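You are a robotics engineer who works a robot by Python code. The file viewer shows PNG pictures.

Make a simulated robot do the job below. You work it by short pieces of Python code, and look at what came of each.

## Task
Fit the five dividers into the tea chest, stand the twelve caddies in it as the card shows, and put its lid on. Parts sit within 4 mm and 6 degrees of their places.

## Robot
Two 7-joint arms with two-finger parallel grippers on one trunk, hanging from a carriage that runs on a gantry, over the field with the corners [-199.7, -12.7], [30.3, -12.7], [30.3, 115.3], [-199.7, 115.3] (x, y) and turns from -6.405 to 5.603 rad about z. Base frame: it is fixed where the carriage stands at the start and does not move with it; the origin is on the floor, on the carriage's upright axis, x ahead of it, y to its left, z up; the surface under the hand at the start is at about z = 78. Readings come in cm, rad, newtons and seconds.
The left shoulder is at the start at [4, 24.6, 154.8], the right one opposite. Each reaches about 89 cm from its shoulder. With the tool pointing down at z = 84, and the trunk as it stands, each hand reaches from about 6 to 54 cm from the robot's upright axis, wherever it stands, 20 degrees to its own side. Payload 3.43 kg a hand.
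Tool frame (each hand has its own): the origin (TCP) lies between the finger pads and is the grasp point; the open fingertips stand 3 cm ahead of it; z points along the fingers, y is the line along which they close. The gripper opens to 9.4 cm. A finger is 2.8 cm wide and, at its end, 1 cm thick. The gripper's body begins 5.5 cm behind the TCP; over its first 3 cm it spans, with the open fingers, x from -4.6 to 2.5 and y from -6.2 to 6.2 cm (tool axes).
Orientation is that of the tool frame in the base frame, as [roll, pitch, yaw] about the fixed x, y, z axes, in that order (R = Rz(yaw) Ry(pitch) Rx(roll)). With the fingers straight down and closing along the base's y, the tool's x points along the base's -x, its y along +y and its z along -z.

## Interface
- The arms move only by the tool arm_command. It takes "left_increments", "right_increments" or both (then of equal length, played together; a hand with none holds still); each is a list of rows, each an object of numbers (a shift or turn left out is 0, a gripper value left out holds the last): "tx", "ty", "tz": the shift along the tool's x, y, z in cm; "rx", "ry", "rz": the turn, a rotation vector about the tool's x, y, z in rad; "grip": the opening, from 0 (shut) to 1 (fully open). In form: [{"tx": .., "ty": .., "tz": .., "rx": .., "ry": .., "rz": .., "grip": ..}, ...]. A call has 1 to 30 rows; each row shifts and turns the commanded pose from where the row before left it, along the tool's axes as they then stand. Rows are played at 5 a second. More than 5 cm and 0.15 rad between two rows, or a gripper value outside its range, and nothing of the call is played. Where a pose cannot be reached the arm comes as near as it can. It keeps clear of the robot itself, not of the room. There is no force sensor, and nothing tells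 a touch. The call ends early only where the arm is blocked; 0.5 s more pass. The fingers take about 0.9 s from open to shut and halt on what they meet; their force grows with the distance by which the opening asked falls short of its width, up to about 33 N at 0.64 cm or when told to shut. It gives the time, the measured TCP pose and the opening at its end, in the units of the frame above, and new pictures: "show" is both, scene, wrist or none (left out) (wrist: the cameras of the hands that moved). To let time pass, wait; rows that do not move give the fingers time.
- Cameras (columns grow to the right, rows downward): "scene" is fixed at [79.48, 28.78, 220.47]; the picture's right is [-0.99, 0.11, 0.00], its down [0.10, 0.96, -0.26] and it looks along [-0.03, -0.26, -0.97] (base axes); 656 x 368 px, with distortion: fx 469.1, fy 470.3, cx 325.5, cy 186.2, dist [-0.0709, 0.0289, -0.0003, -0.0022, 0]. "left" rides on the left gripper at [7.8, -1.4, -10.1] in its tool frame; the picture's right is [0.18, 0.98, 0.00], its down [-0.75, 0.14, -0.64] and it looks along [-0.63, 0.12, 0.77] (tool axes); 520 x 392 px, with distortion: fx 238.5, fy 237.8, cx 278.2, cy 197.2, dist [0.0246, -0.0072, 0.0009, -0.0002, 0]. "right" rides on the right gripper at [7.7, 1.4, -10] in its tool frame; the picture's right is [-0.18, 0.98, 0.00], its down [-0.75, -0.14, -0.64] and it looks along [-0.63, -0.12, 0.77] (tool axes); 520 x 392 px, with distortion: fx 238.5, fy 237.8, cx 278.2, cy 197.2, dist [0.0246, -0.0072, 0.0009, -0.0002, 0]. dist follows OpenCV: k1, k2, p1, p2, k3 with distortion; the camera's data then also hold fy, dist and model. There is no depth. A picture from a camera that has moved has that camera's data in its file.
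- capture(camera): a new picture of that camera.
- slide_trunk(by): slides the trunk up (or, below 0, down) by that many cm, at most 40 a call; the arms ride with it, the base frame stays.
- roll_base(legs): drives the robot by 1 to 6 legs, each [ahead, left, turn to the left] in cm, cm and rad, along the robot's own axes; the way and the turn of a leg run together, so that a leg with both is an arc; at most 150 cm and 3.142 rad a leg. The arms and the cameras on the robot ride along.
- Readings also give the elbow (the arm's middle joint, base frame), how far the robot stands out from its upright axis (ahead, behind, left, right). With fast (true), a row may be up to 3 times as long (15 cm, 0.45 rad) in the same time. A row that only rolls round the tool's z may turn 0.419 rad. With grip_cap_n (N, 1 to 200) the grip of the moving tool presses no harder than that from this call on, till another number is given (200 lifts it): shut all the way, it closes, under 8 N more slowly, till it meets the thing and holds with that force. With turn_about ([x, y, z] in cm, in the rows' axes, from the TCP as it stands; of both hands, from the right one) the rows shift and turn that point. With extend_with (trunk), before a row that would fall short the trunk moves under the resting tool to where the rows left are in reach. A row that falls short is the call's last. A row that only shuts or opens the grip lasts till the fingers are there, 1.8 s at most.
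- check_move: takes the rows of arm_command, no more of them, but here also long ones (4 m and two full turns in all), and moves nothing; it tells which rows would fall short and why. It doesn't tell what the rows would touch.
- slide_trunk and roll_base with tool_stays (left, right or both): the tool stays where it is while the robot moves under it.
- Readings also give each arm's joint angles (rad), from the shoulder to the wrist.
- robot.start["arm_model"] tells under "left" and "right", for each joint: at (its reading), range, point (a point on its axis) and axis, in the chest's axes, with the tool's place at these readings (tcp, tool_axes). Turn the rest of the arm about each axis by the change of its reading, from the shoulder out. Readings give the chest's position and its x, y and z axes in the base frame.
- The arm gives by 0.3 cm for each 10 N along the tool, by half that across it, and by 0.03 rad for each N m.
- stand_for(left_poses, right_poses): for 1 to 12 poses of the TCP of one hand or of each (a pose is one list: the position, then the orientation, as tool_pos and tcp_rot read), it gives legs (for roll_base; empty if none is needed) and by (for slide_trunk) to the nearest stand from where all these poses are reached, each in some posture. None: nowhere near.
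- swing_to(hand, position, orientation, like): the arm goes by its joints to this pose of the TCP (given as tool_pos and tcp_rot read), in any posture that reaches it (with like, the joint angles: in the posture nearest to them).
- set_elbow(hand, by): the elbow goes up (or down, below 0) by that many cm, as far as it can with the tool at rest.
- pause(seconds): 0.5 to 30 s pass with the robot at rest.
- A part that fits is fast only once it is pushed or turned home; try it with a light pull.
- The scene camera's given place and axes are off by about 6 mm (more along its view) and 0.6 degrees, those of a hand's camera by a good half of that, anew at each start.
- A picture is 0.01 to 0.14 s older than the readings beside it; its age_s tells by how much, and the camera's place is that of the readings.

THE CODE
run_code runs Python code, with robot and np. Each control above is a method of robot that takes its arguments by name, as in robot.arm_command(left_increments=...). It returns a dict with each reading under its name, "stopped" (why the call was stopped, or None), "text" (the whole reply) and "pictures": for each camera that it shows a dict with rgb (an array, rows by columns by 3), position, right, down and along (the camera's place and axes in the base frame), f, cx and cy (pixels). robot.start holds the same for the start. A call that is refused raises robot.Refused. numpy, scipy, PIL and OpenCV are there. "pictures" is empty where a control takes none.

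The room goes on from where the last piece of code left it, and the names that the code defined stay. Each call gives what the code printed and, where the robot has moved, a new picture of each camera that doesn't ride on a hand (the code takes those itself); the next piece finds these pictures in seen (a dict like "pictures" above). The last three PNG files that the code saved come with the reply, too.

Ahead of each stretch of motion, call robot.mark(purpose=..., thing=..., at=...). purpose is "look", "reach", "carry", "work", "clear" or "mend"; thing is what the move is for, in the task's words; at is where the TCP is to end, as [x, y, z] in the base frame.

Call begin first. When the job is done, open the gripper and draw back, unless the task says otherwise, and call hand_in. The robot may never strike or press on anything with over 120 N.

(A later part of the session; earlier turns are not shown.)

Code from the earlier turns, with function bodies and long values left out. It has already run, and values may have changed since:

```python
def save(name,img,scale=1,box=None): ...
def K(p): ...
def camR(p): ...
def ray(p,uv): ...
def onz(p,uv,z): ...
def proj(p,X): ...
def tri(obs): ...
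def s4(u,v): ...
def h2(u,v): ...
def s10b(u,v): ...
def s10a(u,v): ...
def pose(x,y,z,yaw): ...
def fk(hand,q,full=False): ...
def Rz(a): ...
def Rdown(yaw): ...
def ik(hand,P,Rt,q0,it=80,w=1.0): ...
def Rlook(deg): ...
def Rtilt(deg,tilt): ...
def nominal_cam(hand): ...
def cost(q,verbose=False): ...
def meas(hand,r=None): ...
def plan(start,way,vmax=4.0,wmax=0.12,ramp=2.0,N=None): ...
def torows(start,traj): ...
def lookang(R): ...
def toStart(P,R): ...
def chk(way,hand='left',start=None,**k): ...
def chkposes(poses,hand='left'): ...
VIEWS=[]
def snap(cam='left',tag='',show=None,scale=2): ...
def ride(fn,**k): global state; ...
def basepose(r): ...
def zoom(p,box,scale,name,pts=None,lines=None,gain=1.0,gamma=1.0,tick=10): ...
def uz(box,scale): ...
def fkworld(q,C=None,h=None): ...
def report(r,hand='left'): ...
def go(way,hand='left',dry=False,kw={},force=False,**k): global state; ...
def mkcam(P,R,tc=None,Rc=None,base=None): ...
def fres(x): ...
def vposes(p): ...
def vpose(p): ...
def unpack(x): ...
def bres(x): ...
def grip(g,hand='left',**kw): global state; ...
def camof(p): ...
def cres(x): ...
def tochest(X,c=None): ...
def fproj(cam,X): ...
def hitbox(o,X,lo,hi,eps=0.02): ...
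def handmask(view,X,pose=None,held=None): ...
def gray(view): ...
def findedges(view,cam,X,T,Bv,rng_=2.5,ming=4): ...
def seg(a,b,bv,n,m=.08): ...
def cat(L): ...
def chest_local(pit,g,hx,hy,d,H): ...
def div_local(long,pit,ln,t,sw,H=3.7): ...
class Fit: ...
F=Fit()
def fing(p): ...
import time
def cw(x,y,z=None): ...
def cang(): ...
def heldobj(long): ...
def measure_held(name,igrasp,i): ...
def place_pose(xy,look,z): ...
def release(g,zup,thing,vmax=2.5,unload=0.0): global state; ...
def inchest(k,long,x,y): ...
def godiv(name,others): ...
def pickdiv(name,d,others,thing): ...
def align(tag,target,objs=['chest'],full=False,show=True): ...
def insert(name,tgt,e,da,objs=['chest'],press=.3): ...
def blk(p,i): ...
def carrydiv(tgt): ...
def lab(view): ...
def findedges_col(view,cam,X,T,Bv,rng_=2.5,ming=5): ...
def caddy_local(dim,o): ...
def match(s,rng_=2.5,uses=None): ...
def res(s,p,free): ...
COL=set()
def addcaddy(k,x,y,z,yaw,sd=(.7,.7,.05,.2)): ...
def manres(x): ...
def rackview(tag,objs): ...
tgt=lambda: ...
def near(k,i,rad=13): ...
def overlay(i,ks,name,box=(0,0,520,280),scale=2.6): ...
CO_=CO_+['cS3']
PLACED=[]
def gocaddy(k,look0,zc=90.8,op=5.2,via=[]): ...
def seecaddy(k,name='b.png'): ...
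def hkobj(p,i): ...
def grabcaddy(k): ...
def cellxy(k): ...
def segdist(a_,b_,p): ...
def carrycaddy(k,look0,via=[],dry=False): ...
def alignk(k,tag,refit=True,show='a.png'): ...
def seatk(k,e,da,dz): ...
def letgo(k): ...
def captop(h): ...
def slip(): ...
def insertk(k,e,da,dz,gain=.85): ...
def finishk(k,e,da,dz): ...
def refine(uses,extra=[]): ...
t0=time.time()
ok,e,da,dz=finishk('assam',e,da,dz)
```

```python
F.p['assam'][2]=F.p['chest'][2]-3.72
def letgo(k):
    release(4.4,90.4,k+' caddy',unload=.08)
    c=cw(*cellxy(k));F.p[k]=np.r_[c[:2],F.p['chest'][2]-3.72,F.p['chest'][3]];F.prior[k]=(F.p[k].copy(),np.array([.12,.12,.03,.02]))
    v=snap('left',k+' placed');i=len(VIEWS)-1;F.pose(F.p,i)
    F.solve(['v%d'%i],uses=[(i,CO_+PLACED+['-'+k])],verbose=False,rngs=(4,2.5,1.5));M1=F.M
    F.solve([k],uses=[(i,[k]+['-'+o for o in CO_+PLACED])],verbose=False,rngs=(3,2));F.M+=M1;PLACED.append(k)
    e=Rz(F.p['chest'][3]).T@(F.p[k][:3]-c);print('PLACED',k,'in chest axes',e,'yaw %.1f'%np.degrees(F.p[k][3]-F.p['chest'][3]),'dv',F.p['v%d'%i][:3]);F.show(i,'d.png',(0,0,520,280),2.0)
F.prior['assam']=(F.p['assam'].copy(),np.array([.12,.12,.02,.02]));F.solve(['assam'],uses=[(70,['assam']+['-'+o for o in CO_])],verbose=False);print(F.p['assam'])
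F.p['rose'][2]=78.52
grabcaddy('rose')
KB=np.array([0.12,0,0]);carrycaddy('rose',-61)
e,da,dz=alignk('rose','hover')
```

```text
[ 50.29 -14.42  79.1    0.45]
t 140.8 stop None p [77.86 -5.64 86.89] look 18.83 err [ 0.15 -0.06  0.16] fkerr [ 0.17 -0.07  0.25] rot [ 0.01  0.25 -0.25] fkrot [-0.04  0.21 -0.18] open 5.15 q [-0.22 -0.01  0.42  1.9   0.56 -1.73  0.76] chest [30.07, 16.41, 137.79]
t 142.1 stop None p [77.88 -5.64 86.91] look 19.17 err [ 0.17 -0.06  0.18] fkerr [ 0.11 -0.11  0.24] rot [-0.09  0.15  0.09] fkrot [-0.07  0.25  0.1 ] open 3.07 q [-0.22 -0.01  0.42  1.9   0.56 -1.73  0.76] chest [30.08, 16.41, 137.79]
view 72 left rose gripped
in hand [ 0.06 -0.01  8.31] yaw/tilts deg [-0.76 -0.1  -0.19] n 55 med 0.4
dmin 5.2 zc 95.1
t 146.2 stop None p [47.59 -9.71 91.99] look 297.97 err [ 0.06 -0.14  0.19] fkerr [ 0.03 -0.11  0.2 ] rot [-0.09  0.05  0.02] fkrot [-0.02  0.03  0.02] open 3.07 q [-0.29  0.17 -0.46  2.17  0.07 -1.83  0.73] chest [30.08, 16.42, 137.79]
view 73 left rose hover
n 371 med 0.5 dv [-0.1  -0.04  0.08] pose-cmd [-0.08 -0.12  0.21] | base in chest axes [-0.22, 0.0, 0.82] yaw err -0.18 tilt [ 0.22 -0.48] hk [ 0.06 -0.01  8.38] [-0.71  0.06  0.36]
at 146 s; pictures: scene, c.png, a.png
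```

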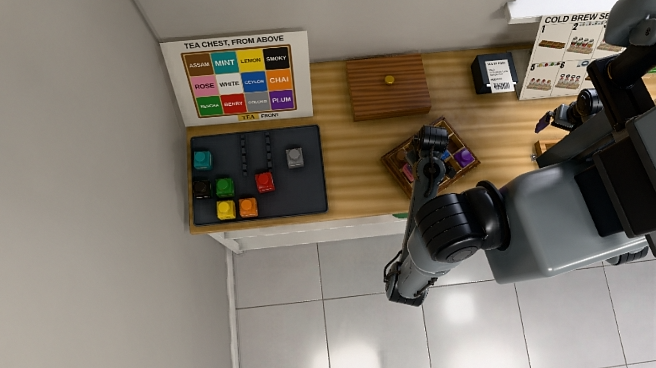

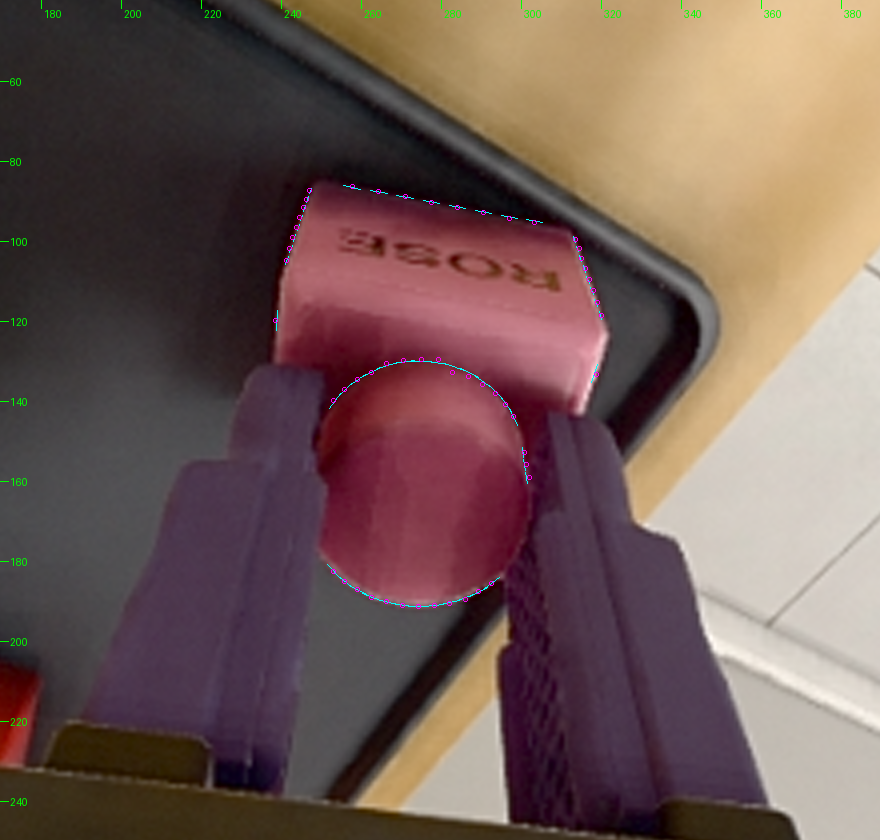

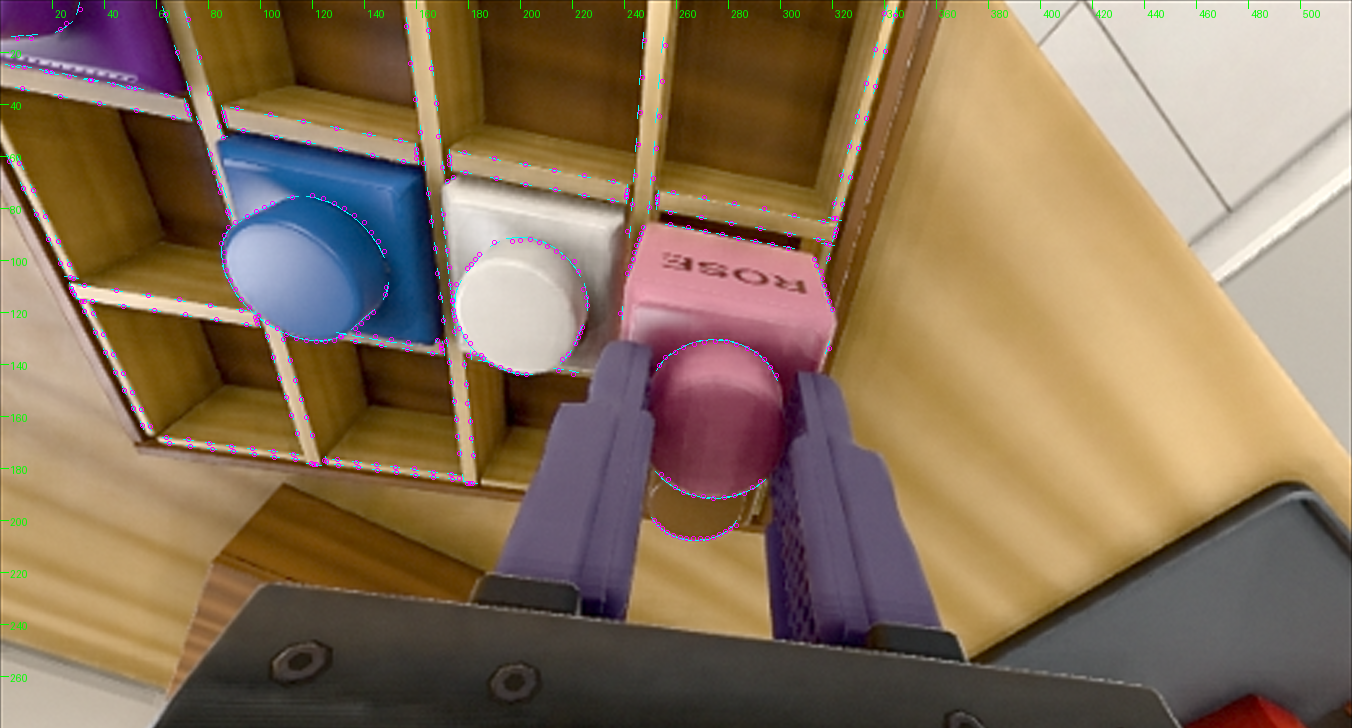

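```python
ok,e,da,dz=finishk('rose',e,da,dz)
if ok:
    letgo('rose')
    i=gocaddy('chai',70)
```

```text
t 147.1 stop None p [47.91 -9.62 91.42] look 297.97 err [ 0.23 -0.12  0.09] fkerr [0.21 0.03 0.11] rot [-0.12  0.1  -0.09] fkrot [ 0.05 -0.02 -0.15] open 3.07 q [-0.31  0.17 -0.45  2.16  0.07 -1.81  0.72] chest [30.08, 16.42, 137.79]
view 74 left rose at rim
n 354 med 0.56 dv [-0.13 -0.08  0.02] pose-cmd [ 0.09 -0.09  0.12] | base in chest axes [0.1, -0.06, 0.26] yaw err -0.13 tilt [ 0.21 -0.44] hk [ 0.06 -0.01  8.38] [-0.71  0.06  0.36]
t 148.0 stop None p [47.71 -9.56 90.59] look 297.97 err [ 0.12 -0.07  0.07] fkerr [ 0.12 -0.06  0.06] rot [-0.09  0.05 -0.16] fkrot [ 0.01  0.02 -0.24] open 3.07 q [-0.31  0.17 -0.45  2.13  0.07 -1.78  0.72] chest [30.08, 16.42, 137.79]
view 75 left rose entered
n 346 med 0.6 dv [-0.05 -0.04  0.04] pose-cmd [ 0.09 -0.09  0.09] | base in chest axes [0.03, 0.0, -0.58] yaw err -0.12 tilt [ 0.21 -0.5 ] hk [ 0.06 -0.01  8.38] [-0.71  0.06  0.36]
cap shift [-0.02 -0.01  0.01]
t 149.2 stop None p [47.65 -9.59 87.46] look 297.97 err [ 0.08 -0.09  0.2 ] fkerr [0.01 0.04 0.3 ] rot [ 0.01  0.11 -0.16] fkrot [ 0.08  0.05 -0.15] open 3.07 q [-0.32  0.17 -0.45  2.06  0.08 -1.7   0.72] chest [30.09, 16.4, 137.8]
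view 76 left rose seated
n 294 med 0.63 dv [-0.09 -0.03  0.  ] pose-cmd [-0.02 -0.03  0.25] | base in chest axes [-0.06, 0.1, -3.69] yaw err -0.08 tilt [ 0.25 -0.48] hk [ 0.06 -0.01  8.38] [-0.71  0.06  0.36]
OK
t 151.3 stop None p [47.57 -9.6  90.45] look 298.43 err [-0.   -0.1   0.05] fkerr [0.07 0.01 0.16] rot [ 0.07 -0.    0.29] fkrot [0.07 0.07 0.3 ] open 4.39 q [-0.31  0.17 -0.46  2.13  0.08 -1.78  0.73] chest [30.08, 16.41, 137.79]
view 77 left rose placed
PLACED rose in chest axes [-0.07  0.04 -3.68] yaw -0.5 dv [-0.07 -0.06  0.09]
t 156.8 stop None p [98.94 -4.11 89.31] look 90.39 err [0.26 0.04 0.01] fkerr [ 0.16 -0.05  0.12] rot [-0.23  0.09 -0.1 ] fkrot [-0.27  0.17 -0.02] open 5.14 q [ 0.17  0.31  0.72  1.35  0.83 -1.74  1.39] chest [30.09, 16.41, 137.78]
view 78 left above chai
chai [98.79 -4.25 78.51] yaw 0.5 moved [ 0.11 -0.1   0.02] 0.0 n 82 med 0.53
at 157 s; pictures: scene, a.png, d.png, b.png
```

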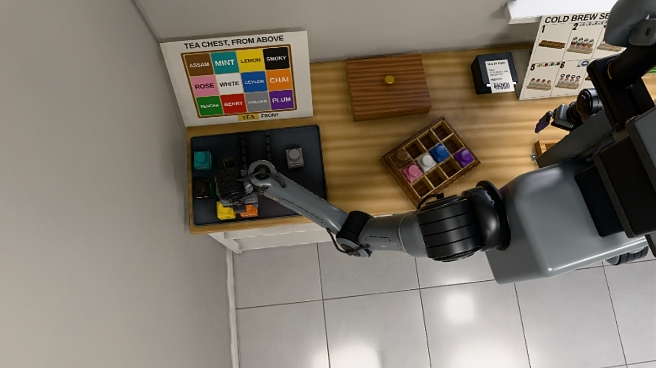

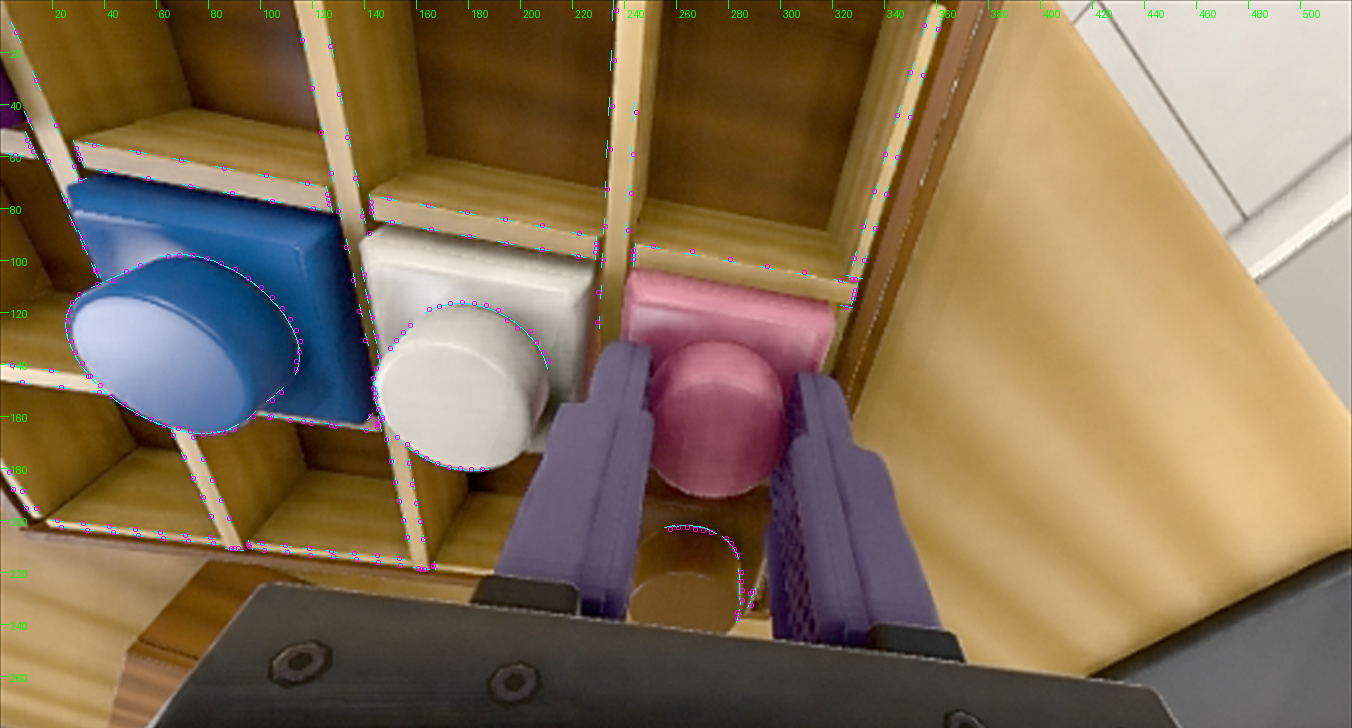

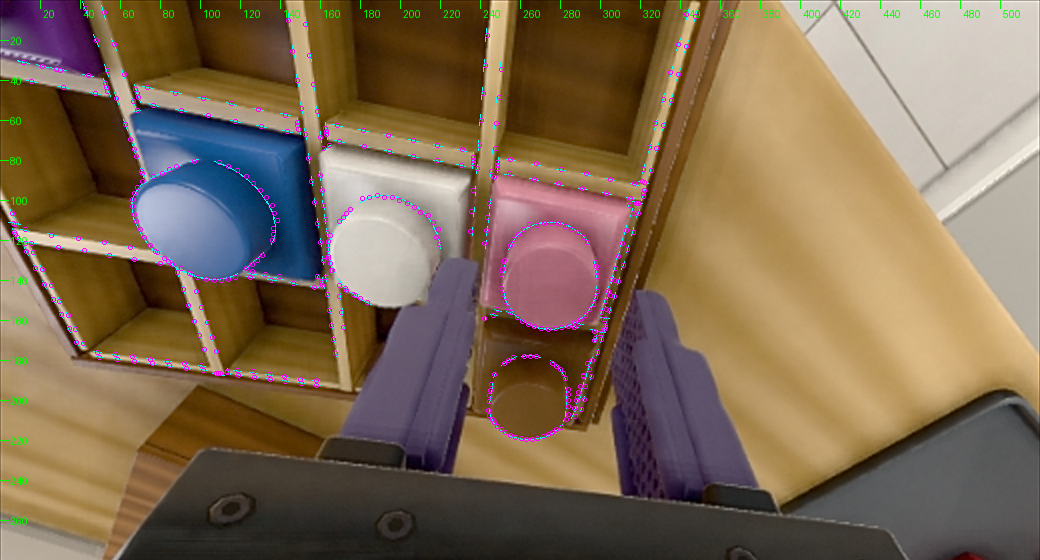

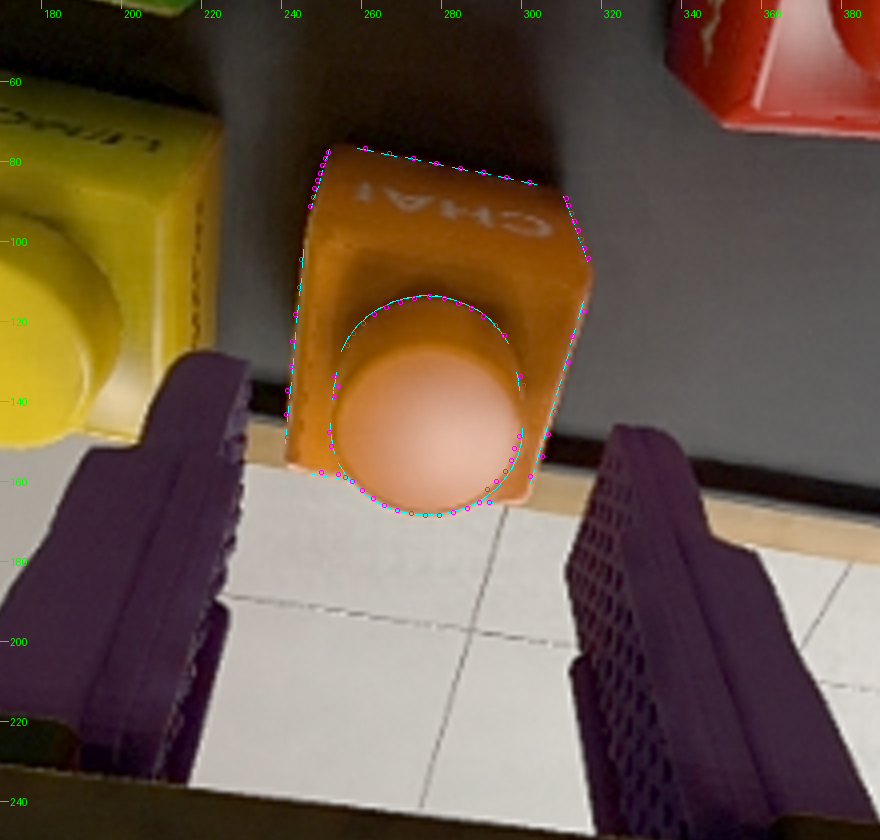

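```python
grabcaddy('chai')
KB=np.array([0.1,-.1,0]);carrycaddy('chai',29)
e,da,dz=alignk('chai','hover')
```

```text
t 157.9 stop None p [98.84 -4.31 86.42] look 90.39 err [ 0.17 -0.05 -0.3 ] fkerr [ 0.06 -0.01 -0.06] rot [-0.23  0.09 -0.14] fkrot [-0.15  0.21 -0.2 ] open 5.14 q [ 0.21  0.27  0.77  1.28  0.81 -1.64  1.36] chest [30.07, 16.41, 137.78]
t 158.9 stop None p [98.85 -4.28 86.44] look 90.39 err [ 0.18 -0.02 -0.28] fkerr [ 0.02 -0.03 -0.06] rot [-0.23  0.03 -0.14] fkrot [-0.2   0.21 -0.16] open 3.08 q [ 0.21  0.27  0.77  1.28  0.81 -1.64  1.36] chest [30.08, 16.42, 137.78]
view 79 left chai gripped
in hand [-0.02 -0.01  8.12] yaw/tilts deg [-1.22  0.   -0.  ] n 52 med 0.43
dmin 0.5 zc 94.9
t 163.6 stop None p [ 33.29 -17.37  91.82] look 27.36 err [ 0.24 -0.04  0.2 ] fkerr [ 0.24 -0.1   0.28] rot [-0.01  0.06 -0.12] fkrot [-0.1   0.14 -0.01] open 3.08 q [ 0.13  0.03 -0.91  1.78  0.44 -1.85  2.35] chest [30.07, 16.42, 137.75]
view 80 left chai hover
n 211 med 0.54 dv [-0.05  0.01 -0.07] pose-cmd [ 0.21 -0.05  0.15] | base in chest axes [0.08, -0.0, 0.88] yaw err -0.65 tilt [-0.02 -0.11] hk [ 0.01 -0.01  8.08] [-0.69 -0.06 -0.12]
at 164 s; pictures: scene, c.png, a.png
```

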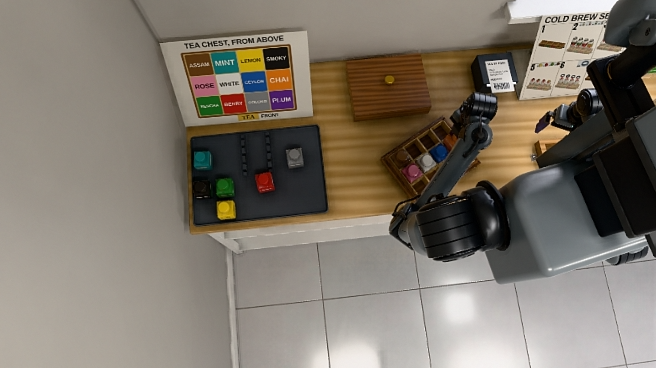

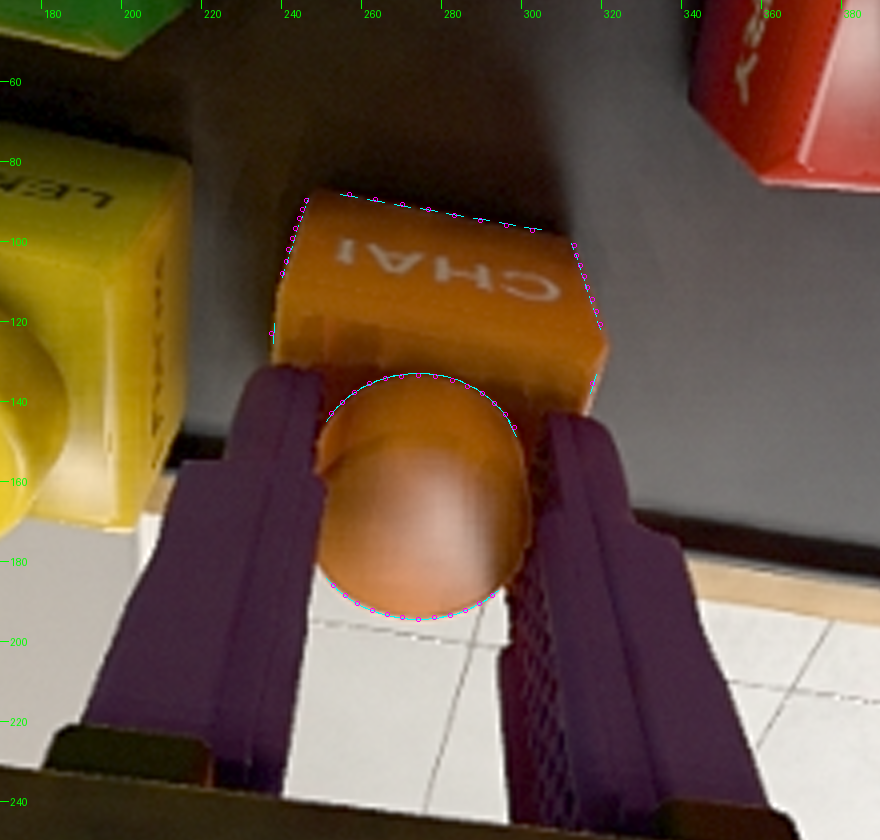

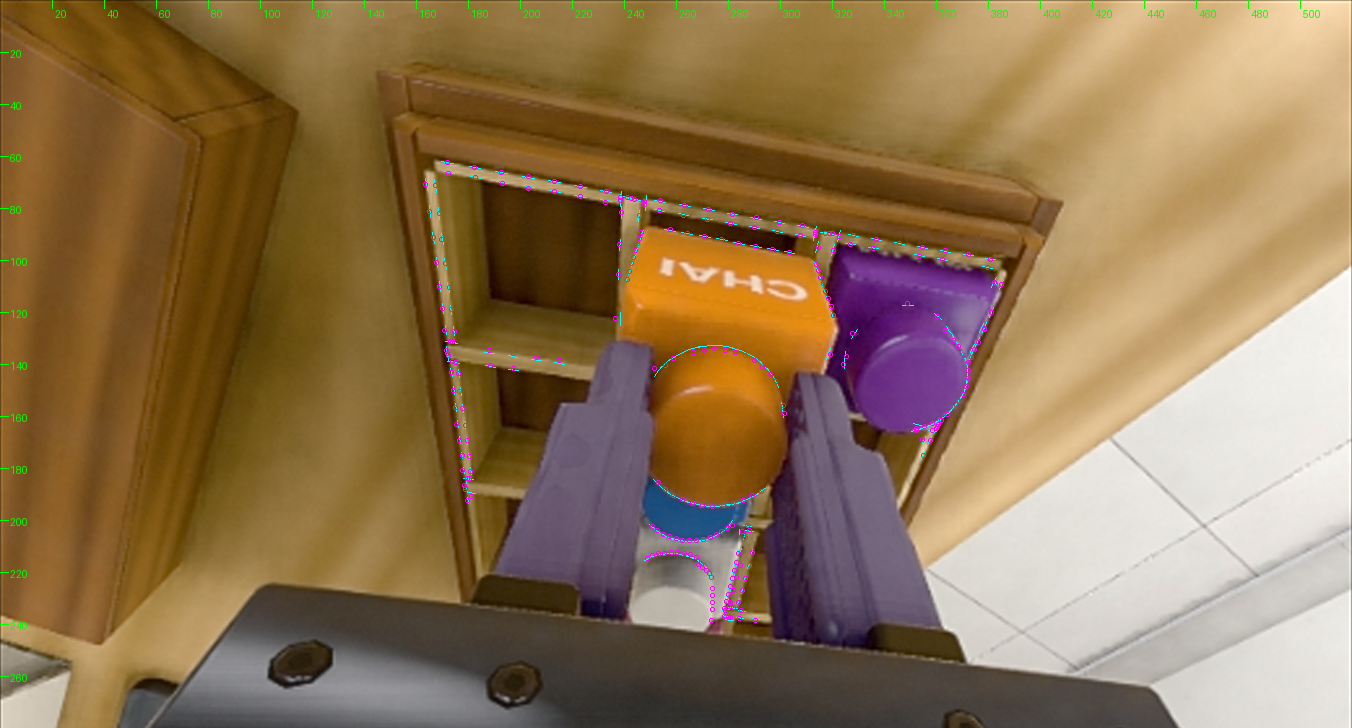

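```python
ok,e,da,dz=finishk('chai',e,da,dz)
if ok:
    letgo('chai')
    i=gocaddy('lemon',70)
```

```text
t 164.9 stop None p [ 33.24 -17.36  90.12] look 27.99 err [ 0.24 -0.   -0.07] fkerr [0.07 0.04 0.03] rot [-0.08  0.09  0.12] fkrot [-0.11  0.07  0.08] open 3.08 q [ 0.11  0.03 -0.91  1.74  0.45 -1.81  2.35] chest [30.08, 16.42, 137.75]
view 81 left chai entered
n 200 med 0.55 dv [ 0.02 -0.02 -0.06] pose-cmd [ 0.16  0.04 -0.1 ] | base in chest axes [0.02, 0.09, -0.8] yaw err -0.09 tilt [-0.03 -0.02] hk [ 0.01 -0.01  8.08] [-0.69 -0.06 -0.12]
cap shift [-0.02 -0.01 -0.  ]
t 166.0 stop None p [ 33.2  -17.33  87.27] look 27.99 err [0.19 0.08 0.13] fkerr [-0.06  0.06  0.34] rot [-0.08  0.09  0.12] fkrot [-0.12  0.12  0.09] open 3.08 q [ 0.08  0.01 -0.89  1.67  0.45 -1.73  2.33] chest [30.09, 16.41, 137.75]
view 82 left chai seated
n 157 med 0.49 dv [-0.02  0.02  0.03] pose-cmd [0.06 0.09 0.2 ] | base in chest axes [-0.06, 0.13, -3.55] yaw err -0.08 tilt [-0.03 -0.02] hk [ 0.01 -0.01  8.08] [-0.69 -0.06 -0.12]
OK
t 168.1 stop None p [ 33.18 -17.43  90.48] look 27.99 err [ 0.17 -0.02  0.08] fkerr [ 0.03 -0.05  0.21] rot [-0.06  0.03  0.12] fkrot [-0.14  0.05  0.1 ] open 4.4 q [ 0.12  0.03 -0.91  1.74  0.46 -1.82  2.35] chest [30.08, 16.41, 137.75]
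view 83 left chai placed
PLACED chai in chest axes [ 0.    0.08 -3.73] yaw -0.3 dv [ 0.   -0.   -0.05]
t 172.3 stop None p [105.53  -4.15  89.7 ] look 91.82 err [0.15 0.04 0.4 ] fkerr [0.26 0.   0.33] rot [-0.12  0.09  0.09] fkrot [-0.09  0.07  0.05] open 5.19 q [ 0.33  0.43  0.83  1.08  0.64 -1.62  1.46] chest [30.07, 16.41, 137.79]
view 84 left above lemon
lemon [105.5   -4.28  78.5 ] yaw 0.9 moved [ 0.12 -0.08  0.01] -0.9 n 81 med 0.59
at 172 s; pictures: scene, a.png, d.png, b.png
```

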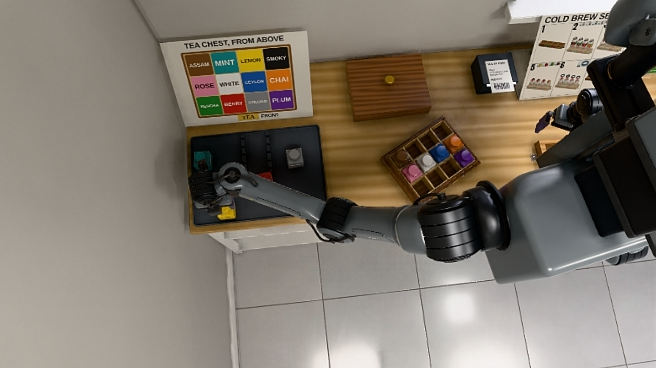

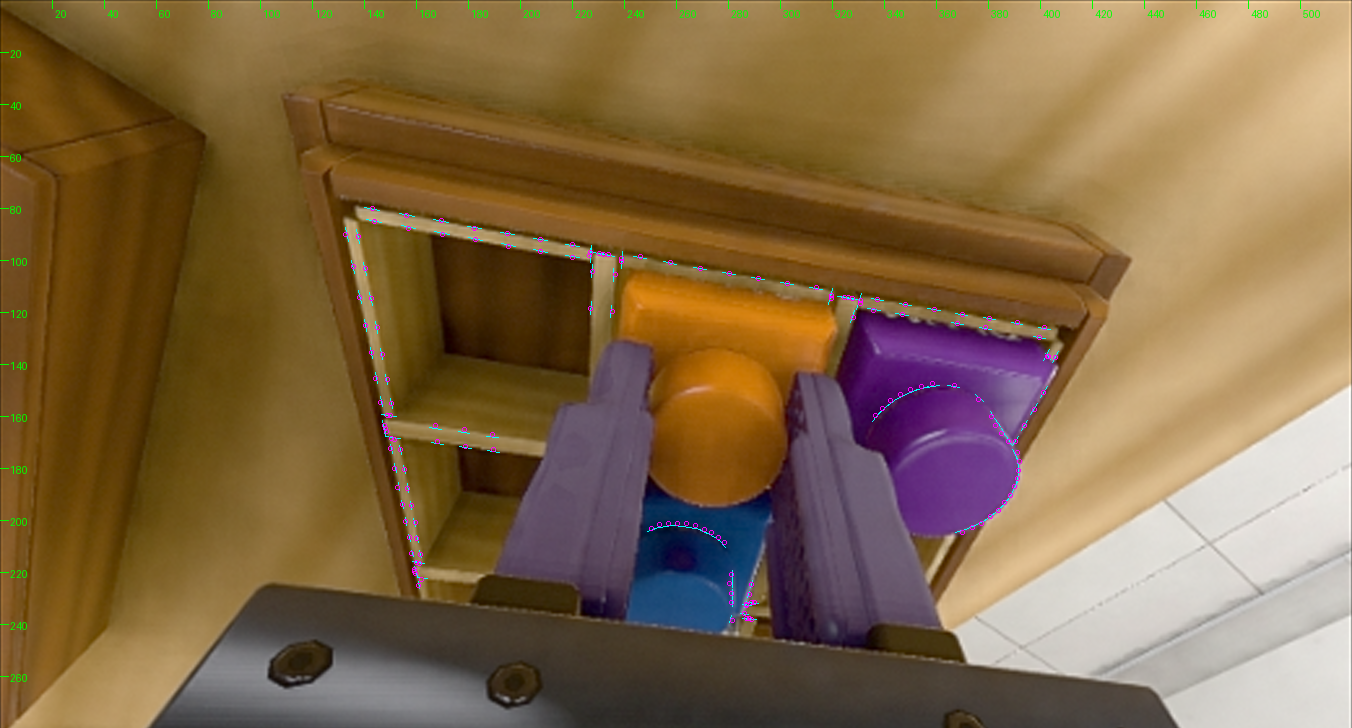

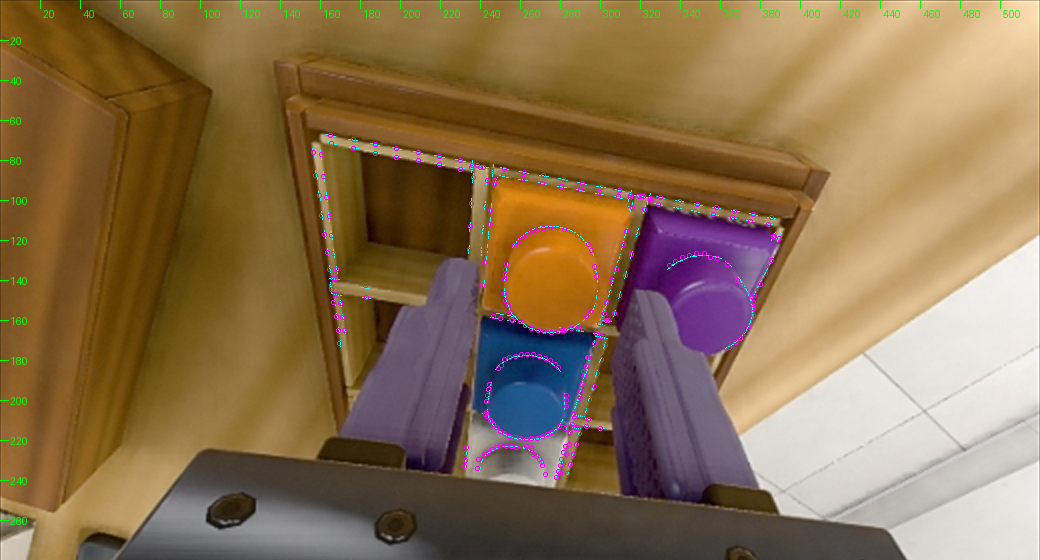

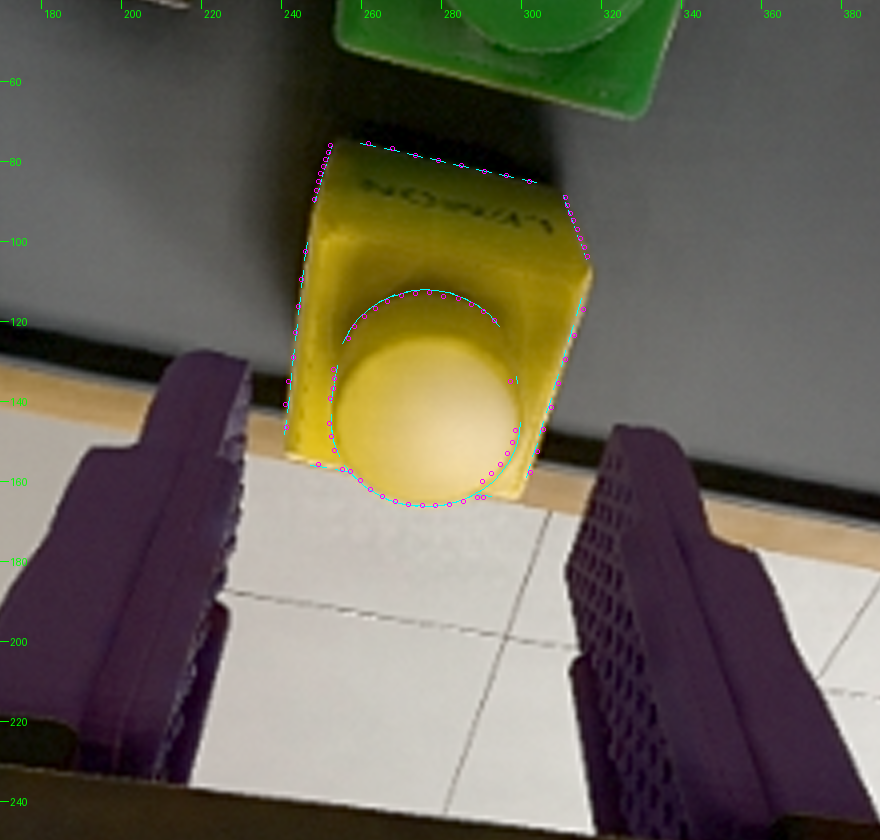

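```python
grabcaddy('lemon')
KB=np.array([0.13,-.05,0]);carrycaddy('lemon',29)
e,da,dz=alignk('lemon','hover')
```

```text
t 173.6 stop None p [105.41  -4.29  86.76] look 90.85 err [ 0.03 -0.01  0.05] fkerr [ 0.07 -0.11  0.15] rot [-0.    0.15 -0.03] fkrot [-0.16  0.04  0.06] open 5.19 q [ 0.36  0.41  0.87  1.    0.61 -1.53  1.44] chest [30.08, 16.41, 137.79]
t 174.5 stop None p [105.44  -4.28  86.77] look 90.85 err [0.06 0.   0.06] fkerr [ 0.14 -0.04  0.17] rot [-0.    0.15 -0.03] fkrot [-0.09  0.03  0.1 ] open 3.07 q [ 0.36  0.41  0.87  1.    0.61 -1.53  1.44] chest [30.08, 16.41, 137.79]
view 85 left lemon gripped
in hand [-0.07 -0.02  8.32] yaw/tilts deg [-0.22  0.05 -0.12] n 53 med 0.51
dmin 2.8 zc 95.1
t 179.3 stop None p [ 40.5  -19.47  91.72] look 28.40 err [ 0.07  0.12 -0.1 ] fkerr [ 0.2   0.22 -0.01] rot [-0.08  0.22 -0.1 ] fkrot [-0.19  0.23 -0.13] open 3.07 q [ 0.08  0.08 -0.72  1.83  0.42 -1.85  2.2 ] chest [30.08, 16.41, 137.81]
view 86 left lemon hover
n 382 med 0.53 dv [ 0.07  0.18 -0.06] pose-cmd [ 0.23  0.32 -0.1 ] | base in chest axes [0.17, 0.31, 0.62] yaw err -0.33 tilt [0.71 0.03] hk [-0.04 -0.    8.28] [ 0.09 -0.21  0.23]
at 179 s; pictures: scene, c.png, a.png
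```

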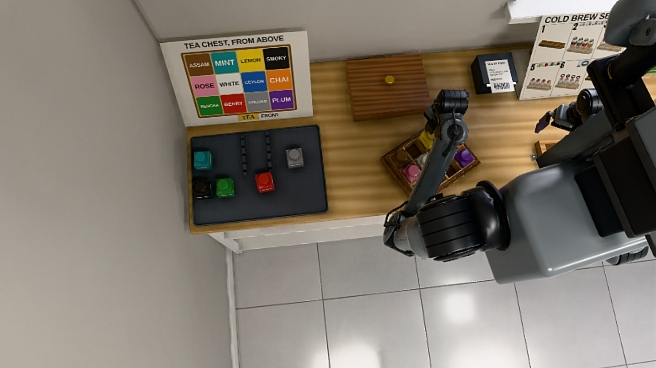

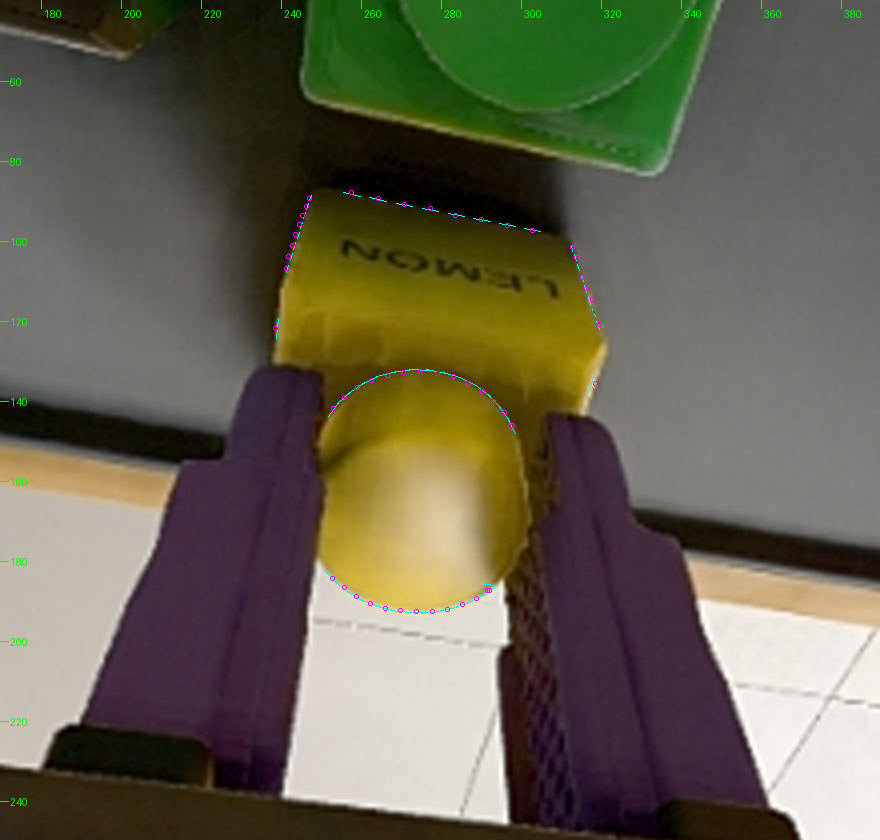

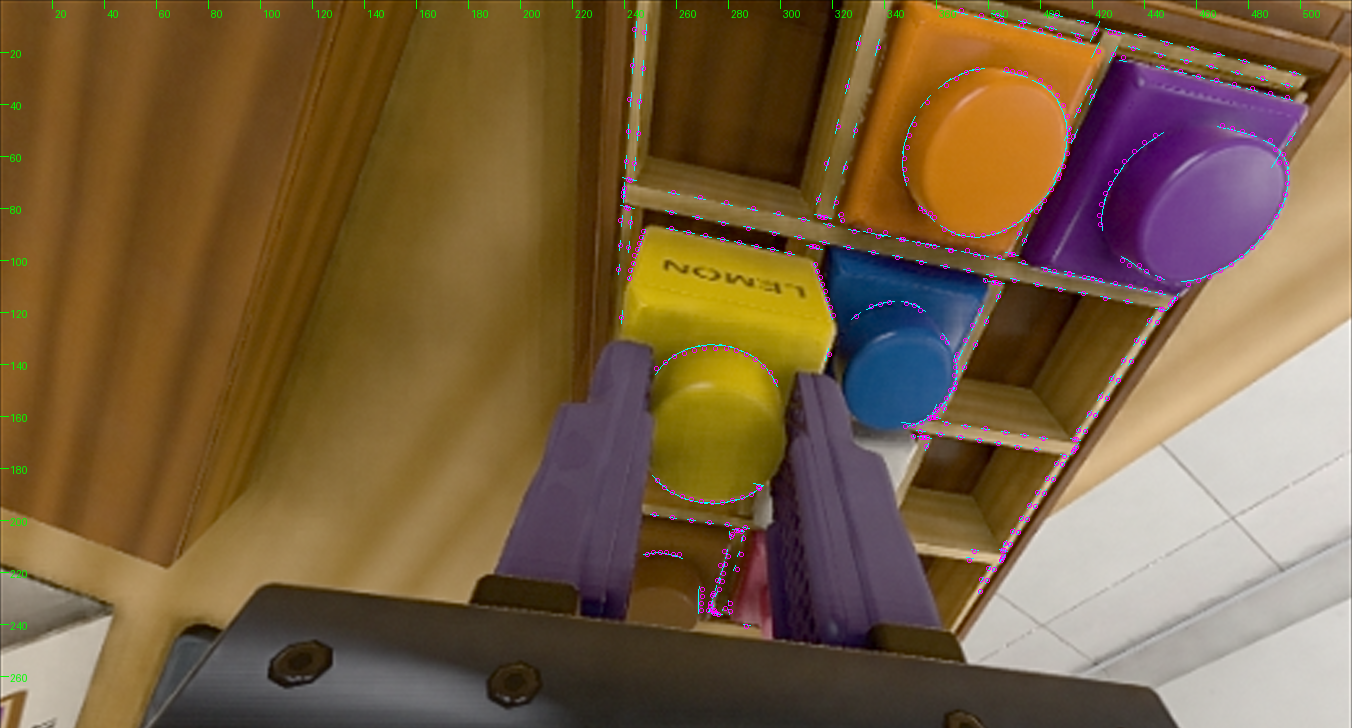

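```python
ok,e,da,dz=finishk('lemon',e,da,dz)
if ok:
    letgo('lemon')
    i=gocaddy('oolong',0)
```

```text
t 180.0 stop None p [ 40.59 -19.81  91.5 ] look 28.40 err [ 0.17  0.05 -0.05] fkerr [0.09 0.19 0.  ] rot [-0.08  0.22 -0.29] fkrot [-0.15  0.28 -0.38] open 3.07 q [ 0.08  0.07 -0.71  1.82  0.42 -1.85  2.19] chest [30.07, 16.41, 137.81]
view 87 left lemon at rim
n 394 med 0.49 dv [0.08 0.14 0.01] pose-cmd [ 0.21  0.28 -0.04] | base in chest axes [-0.0, 0.05, 0.41] yaw err -0.32 tilt [0.75 0.04] hk [-0.04 -0.    8.28] [ 0.09 -0.21  0.23]
t 181.1 stop None p [ 40.53 -19.78  90.62] look 29.03 err [0.09 0.11 0.03] fkerr [ 0.07 -0.04  0.1 ] rot [-0.08  0.22  0.14] fkrot [-0.14  0.3   0.07] open 3.07 q [ 0.08  0.07 -0.71  1.79  0.43 -1.82  2.19] chest [30.08, 16.44, 137.81]
view 88 left lemon entered
n 358 med 0.53 dv [ 0.05  0.1  -0.08] pose-cmd [ 0.17  0.16 -0.04] | base in chest axes [-0.09, -0.05, -0.55] yaw err 0.31 tilt [ 0.77 -0.05] hk [-0.04 -0.    8.28] [ 0.09 -0.21  0.23]
cap shift [-0.05  0.03  0.05]
t 182.3 stop None p [ 40.55 -19.77  87.36] look 28.91 err [0.08 0.07 0.07] fkerr [0.03 0.06 0.18] rot [-0.25  0.26  0.03] fkrot [-0.16  0.28  0.08] open 3.07 q [ 0.04  0.04 -0.69  1.71  0.43 -1.73  2.16] chest [30.08, 16.42, 137.81]
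view 89 left lemon seated
n 288 med 0.56 dv [0.1 0.1 0.1] pose-cmd [0.14 0.15 0.18] | base in chest axes [-0.07, -0.05, -3.63] yaw err 0.19 tilt [0.71 0.12] hk [-0.04 -0.    8.28] [ 0.09 -0.21  0.23]
OK
t 184.4 stop None p [ 40.55 -19.67  90.37] look 28.91 err [ 0.08  0.17 -0.03] fkerr [0.12 0.18 0.09] rot [-0.22  0.21  0.03] fkrot [-0.11  0.17 -0.05] open 4.38 q [ 0.07  0.07 -0.71  1.79  0.44 -1.82  2.19] chest [30.07, 16.41, 137.81]
view 90 left lemon placed
PLACED lemon in chest axes [-0.03 -0.08 -3.74] yaw 0.2 dv [ 0.05  0.03 -0.05]
t 187.3 stop None p [ 83.3  -18.44  89.33] look 2.55 err [0.2  0.   0.03] fkerr [0.14 0.06 0.1 ] rot [ 0.13  0.35 -0.37] fkrot [ 0.17  0.35 -0.24] open 5.15 q [ 0.15  0.1   0.45  1.57  0.15 -1.76  0.83] chest [30.08, 16.41, 137.76]
view 91 left above oolong
oolong [ 83.1  -18.58  78.6 ] yaw 2.7 moved [ 0.   -0.14  0.11] -0.2 n 79 med 0.42
at 187 s; pictures: scene, a.png, d.png, b.png
```

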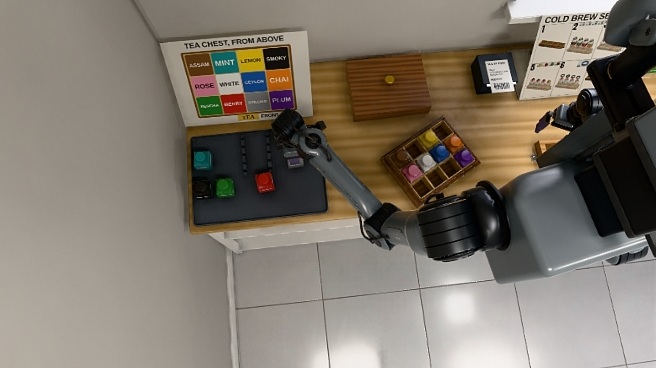

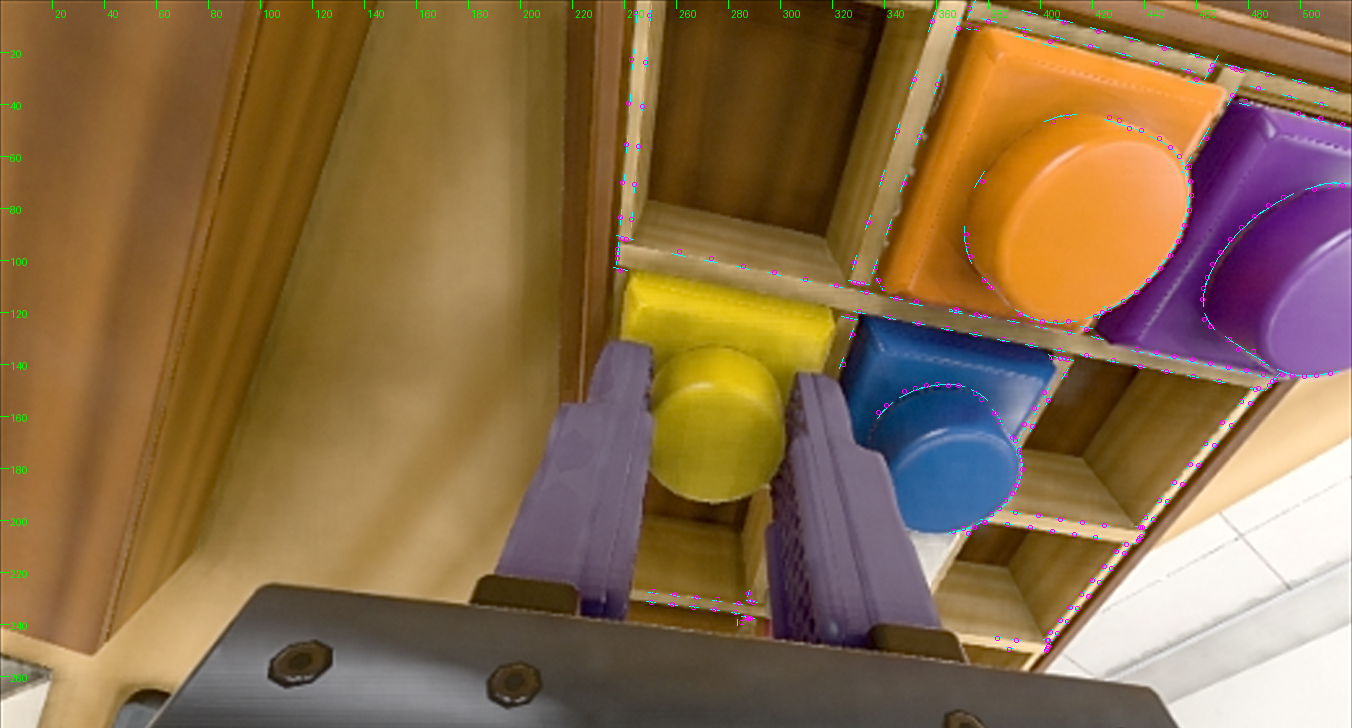

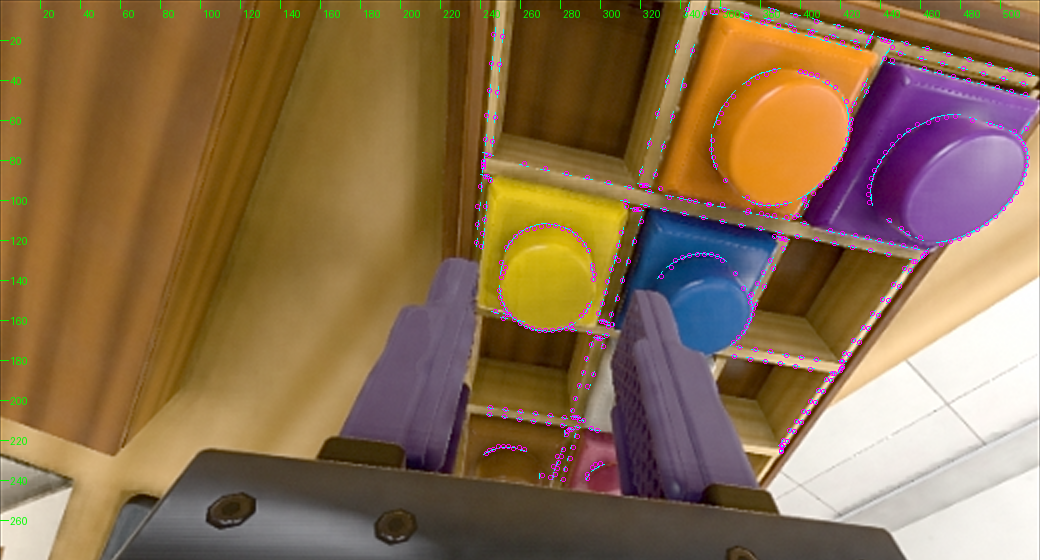

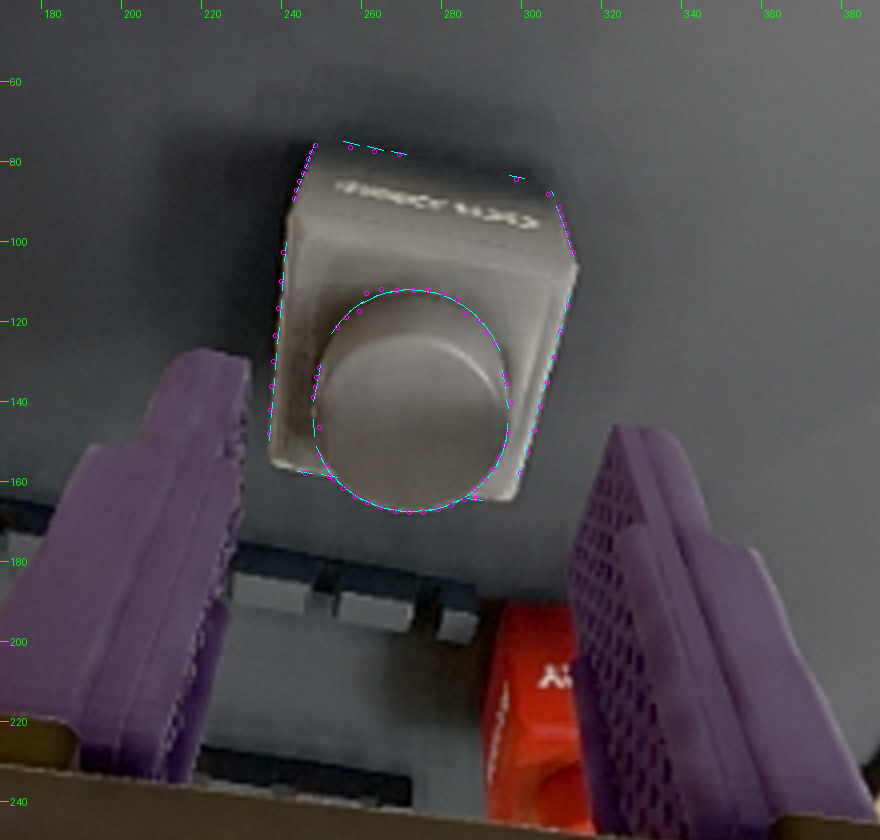

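```python
F.p['oolong'][2]=78.52
grabcaddy('oolong')
KB=np.array([0.1,-.08,0]);carrycaddy('oolong',-61)
e,da,dz=alignk('oolong','hover')
```

```text
t 188.5 stop None p [ 83.11 -18.69  86.74] look 2.73 err [ 0.13 -0.08  0.01] fkerr [ 0.19 -0.05  0.06] rot [0.08 0.23 0.05] fkrot [ 0.13  0.18 -0.04] open 5.15 q [ 0.15  0.09  0.45  1.5   0.15 -1.68  0.83] chest [30.08, 16.41, 137.76]
t 189.2 stop None p [ 83.08 -18.68  86.72] look 2.73 err [ 0.1  -0.07 -0.01] fkerr [ 0.19 -0.05  0.06] rot [0.08 0.23 0.05] fkrot [ 0.13  0.18 -0.04] open 3.07 q [ 0.15  0.09  0.45  1.5   0.15 -1.68  0.83] chest [30.08, 16.41, 137.76]
view 92 left oolong gripped
in hand [ 0.06 -0.02  8.12] yaw/tilts deg [-0.18 -0.19 -0.15] n 47 med 0.38
dmin 1.0 zc 94.9
t 193.2 stop None p [35.28 -9.91 91.77] look 298.32 err [-0.    0.01  0.16] fkerr [0.07 0.05 0.14] rot [-0.28  0.28 -0.22] fkrot [-0.07  0.2  -0.19] open 3.07 q [-0.17  0.06 -0.7   2.01 -0.24 -1.85  1.25] chest [30.08, 16.42, 137.82]
view 93 left oolong hover
n 333 med 0.67 dv [-0.07 -0.06  0.  ] pose-cmd [-0.03 -0.04  0.15] | base in chest axes [-0.11, 0.03, 0.77] yaw err 0.70 tilt [0.32 0.03] hk [ 0.02 -0.01  8.18] [-1.1   0.09  0.27]
at 193 s; pictures: scene, c.png, a.png
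```

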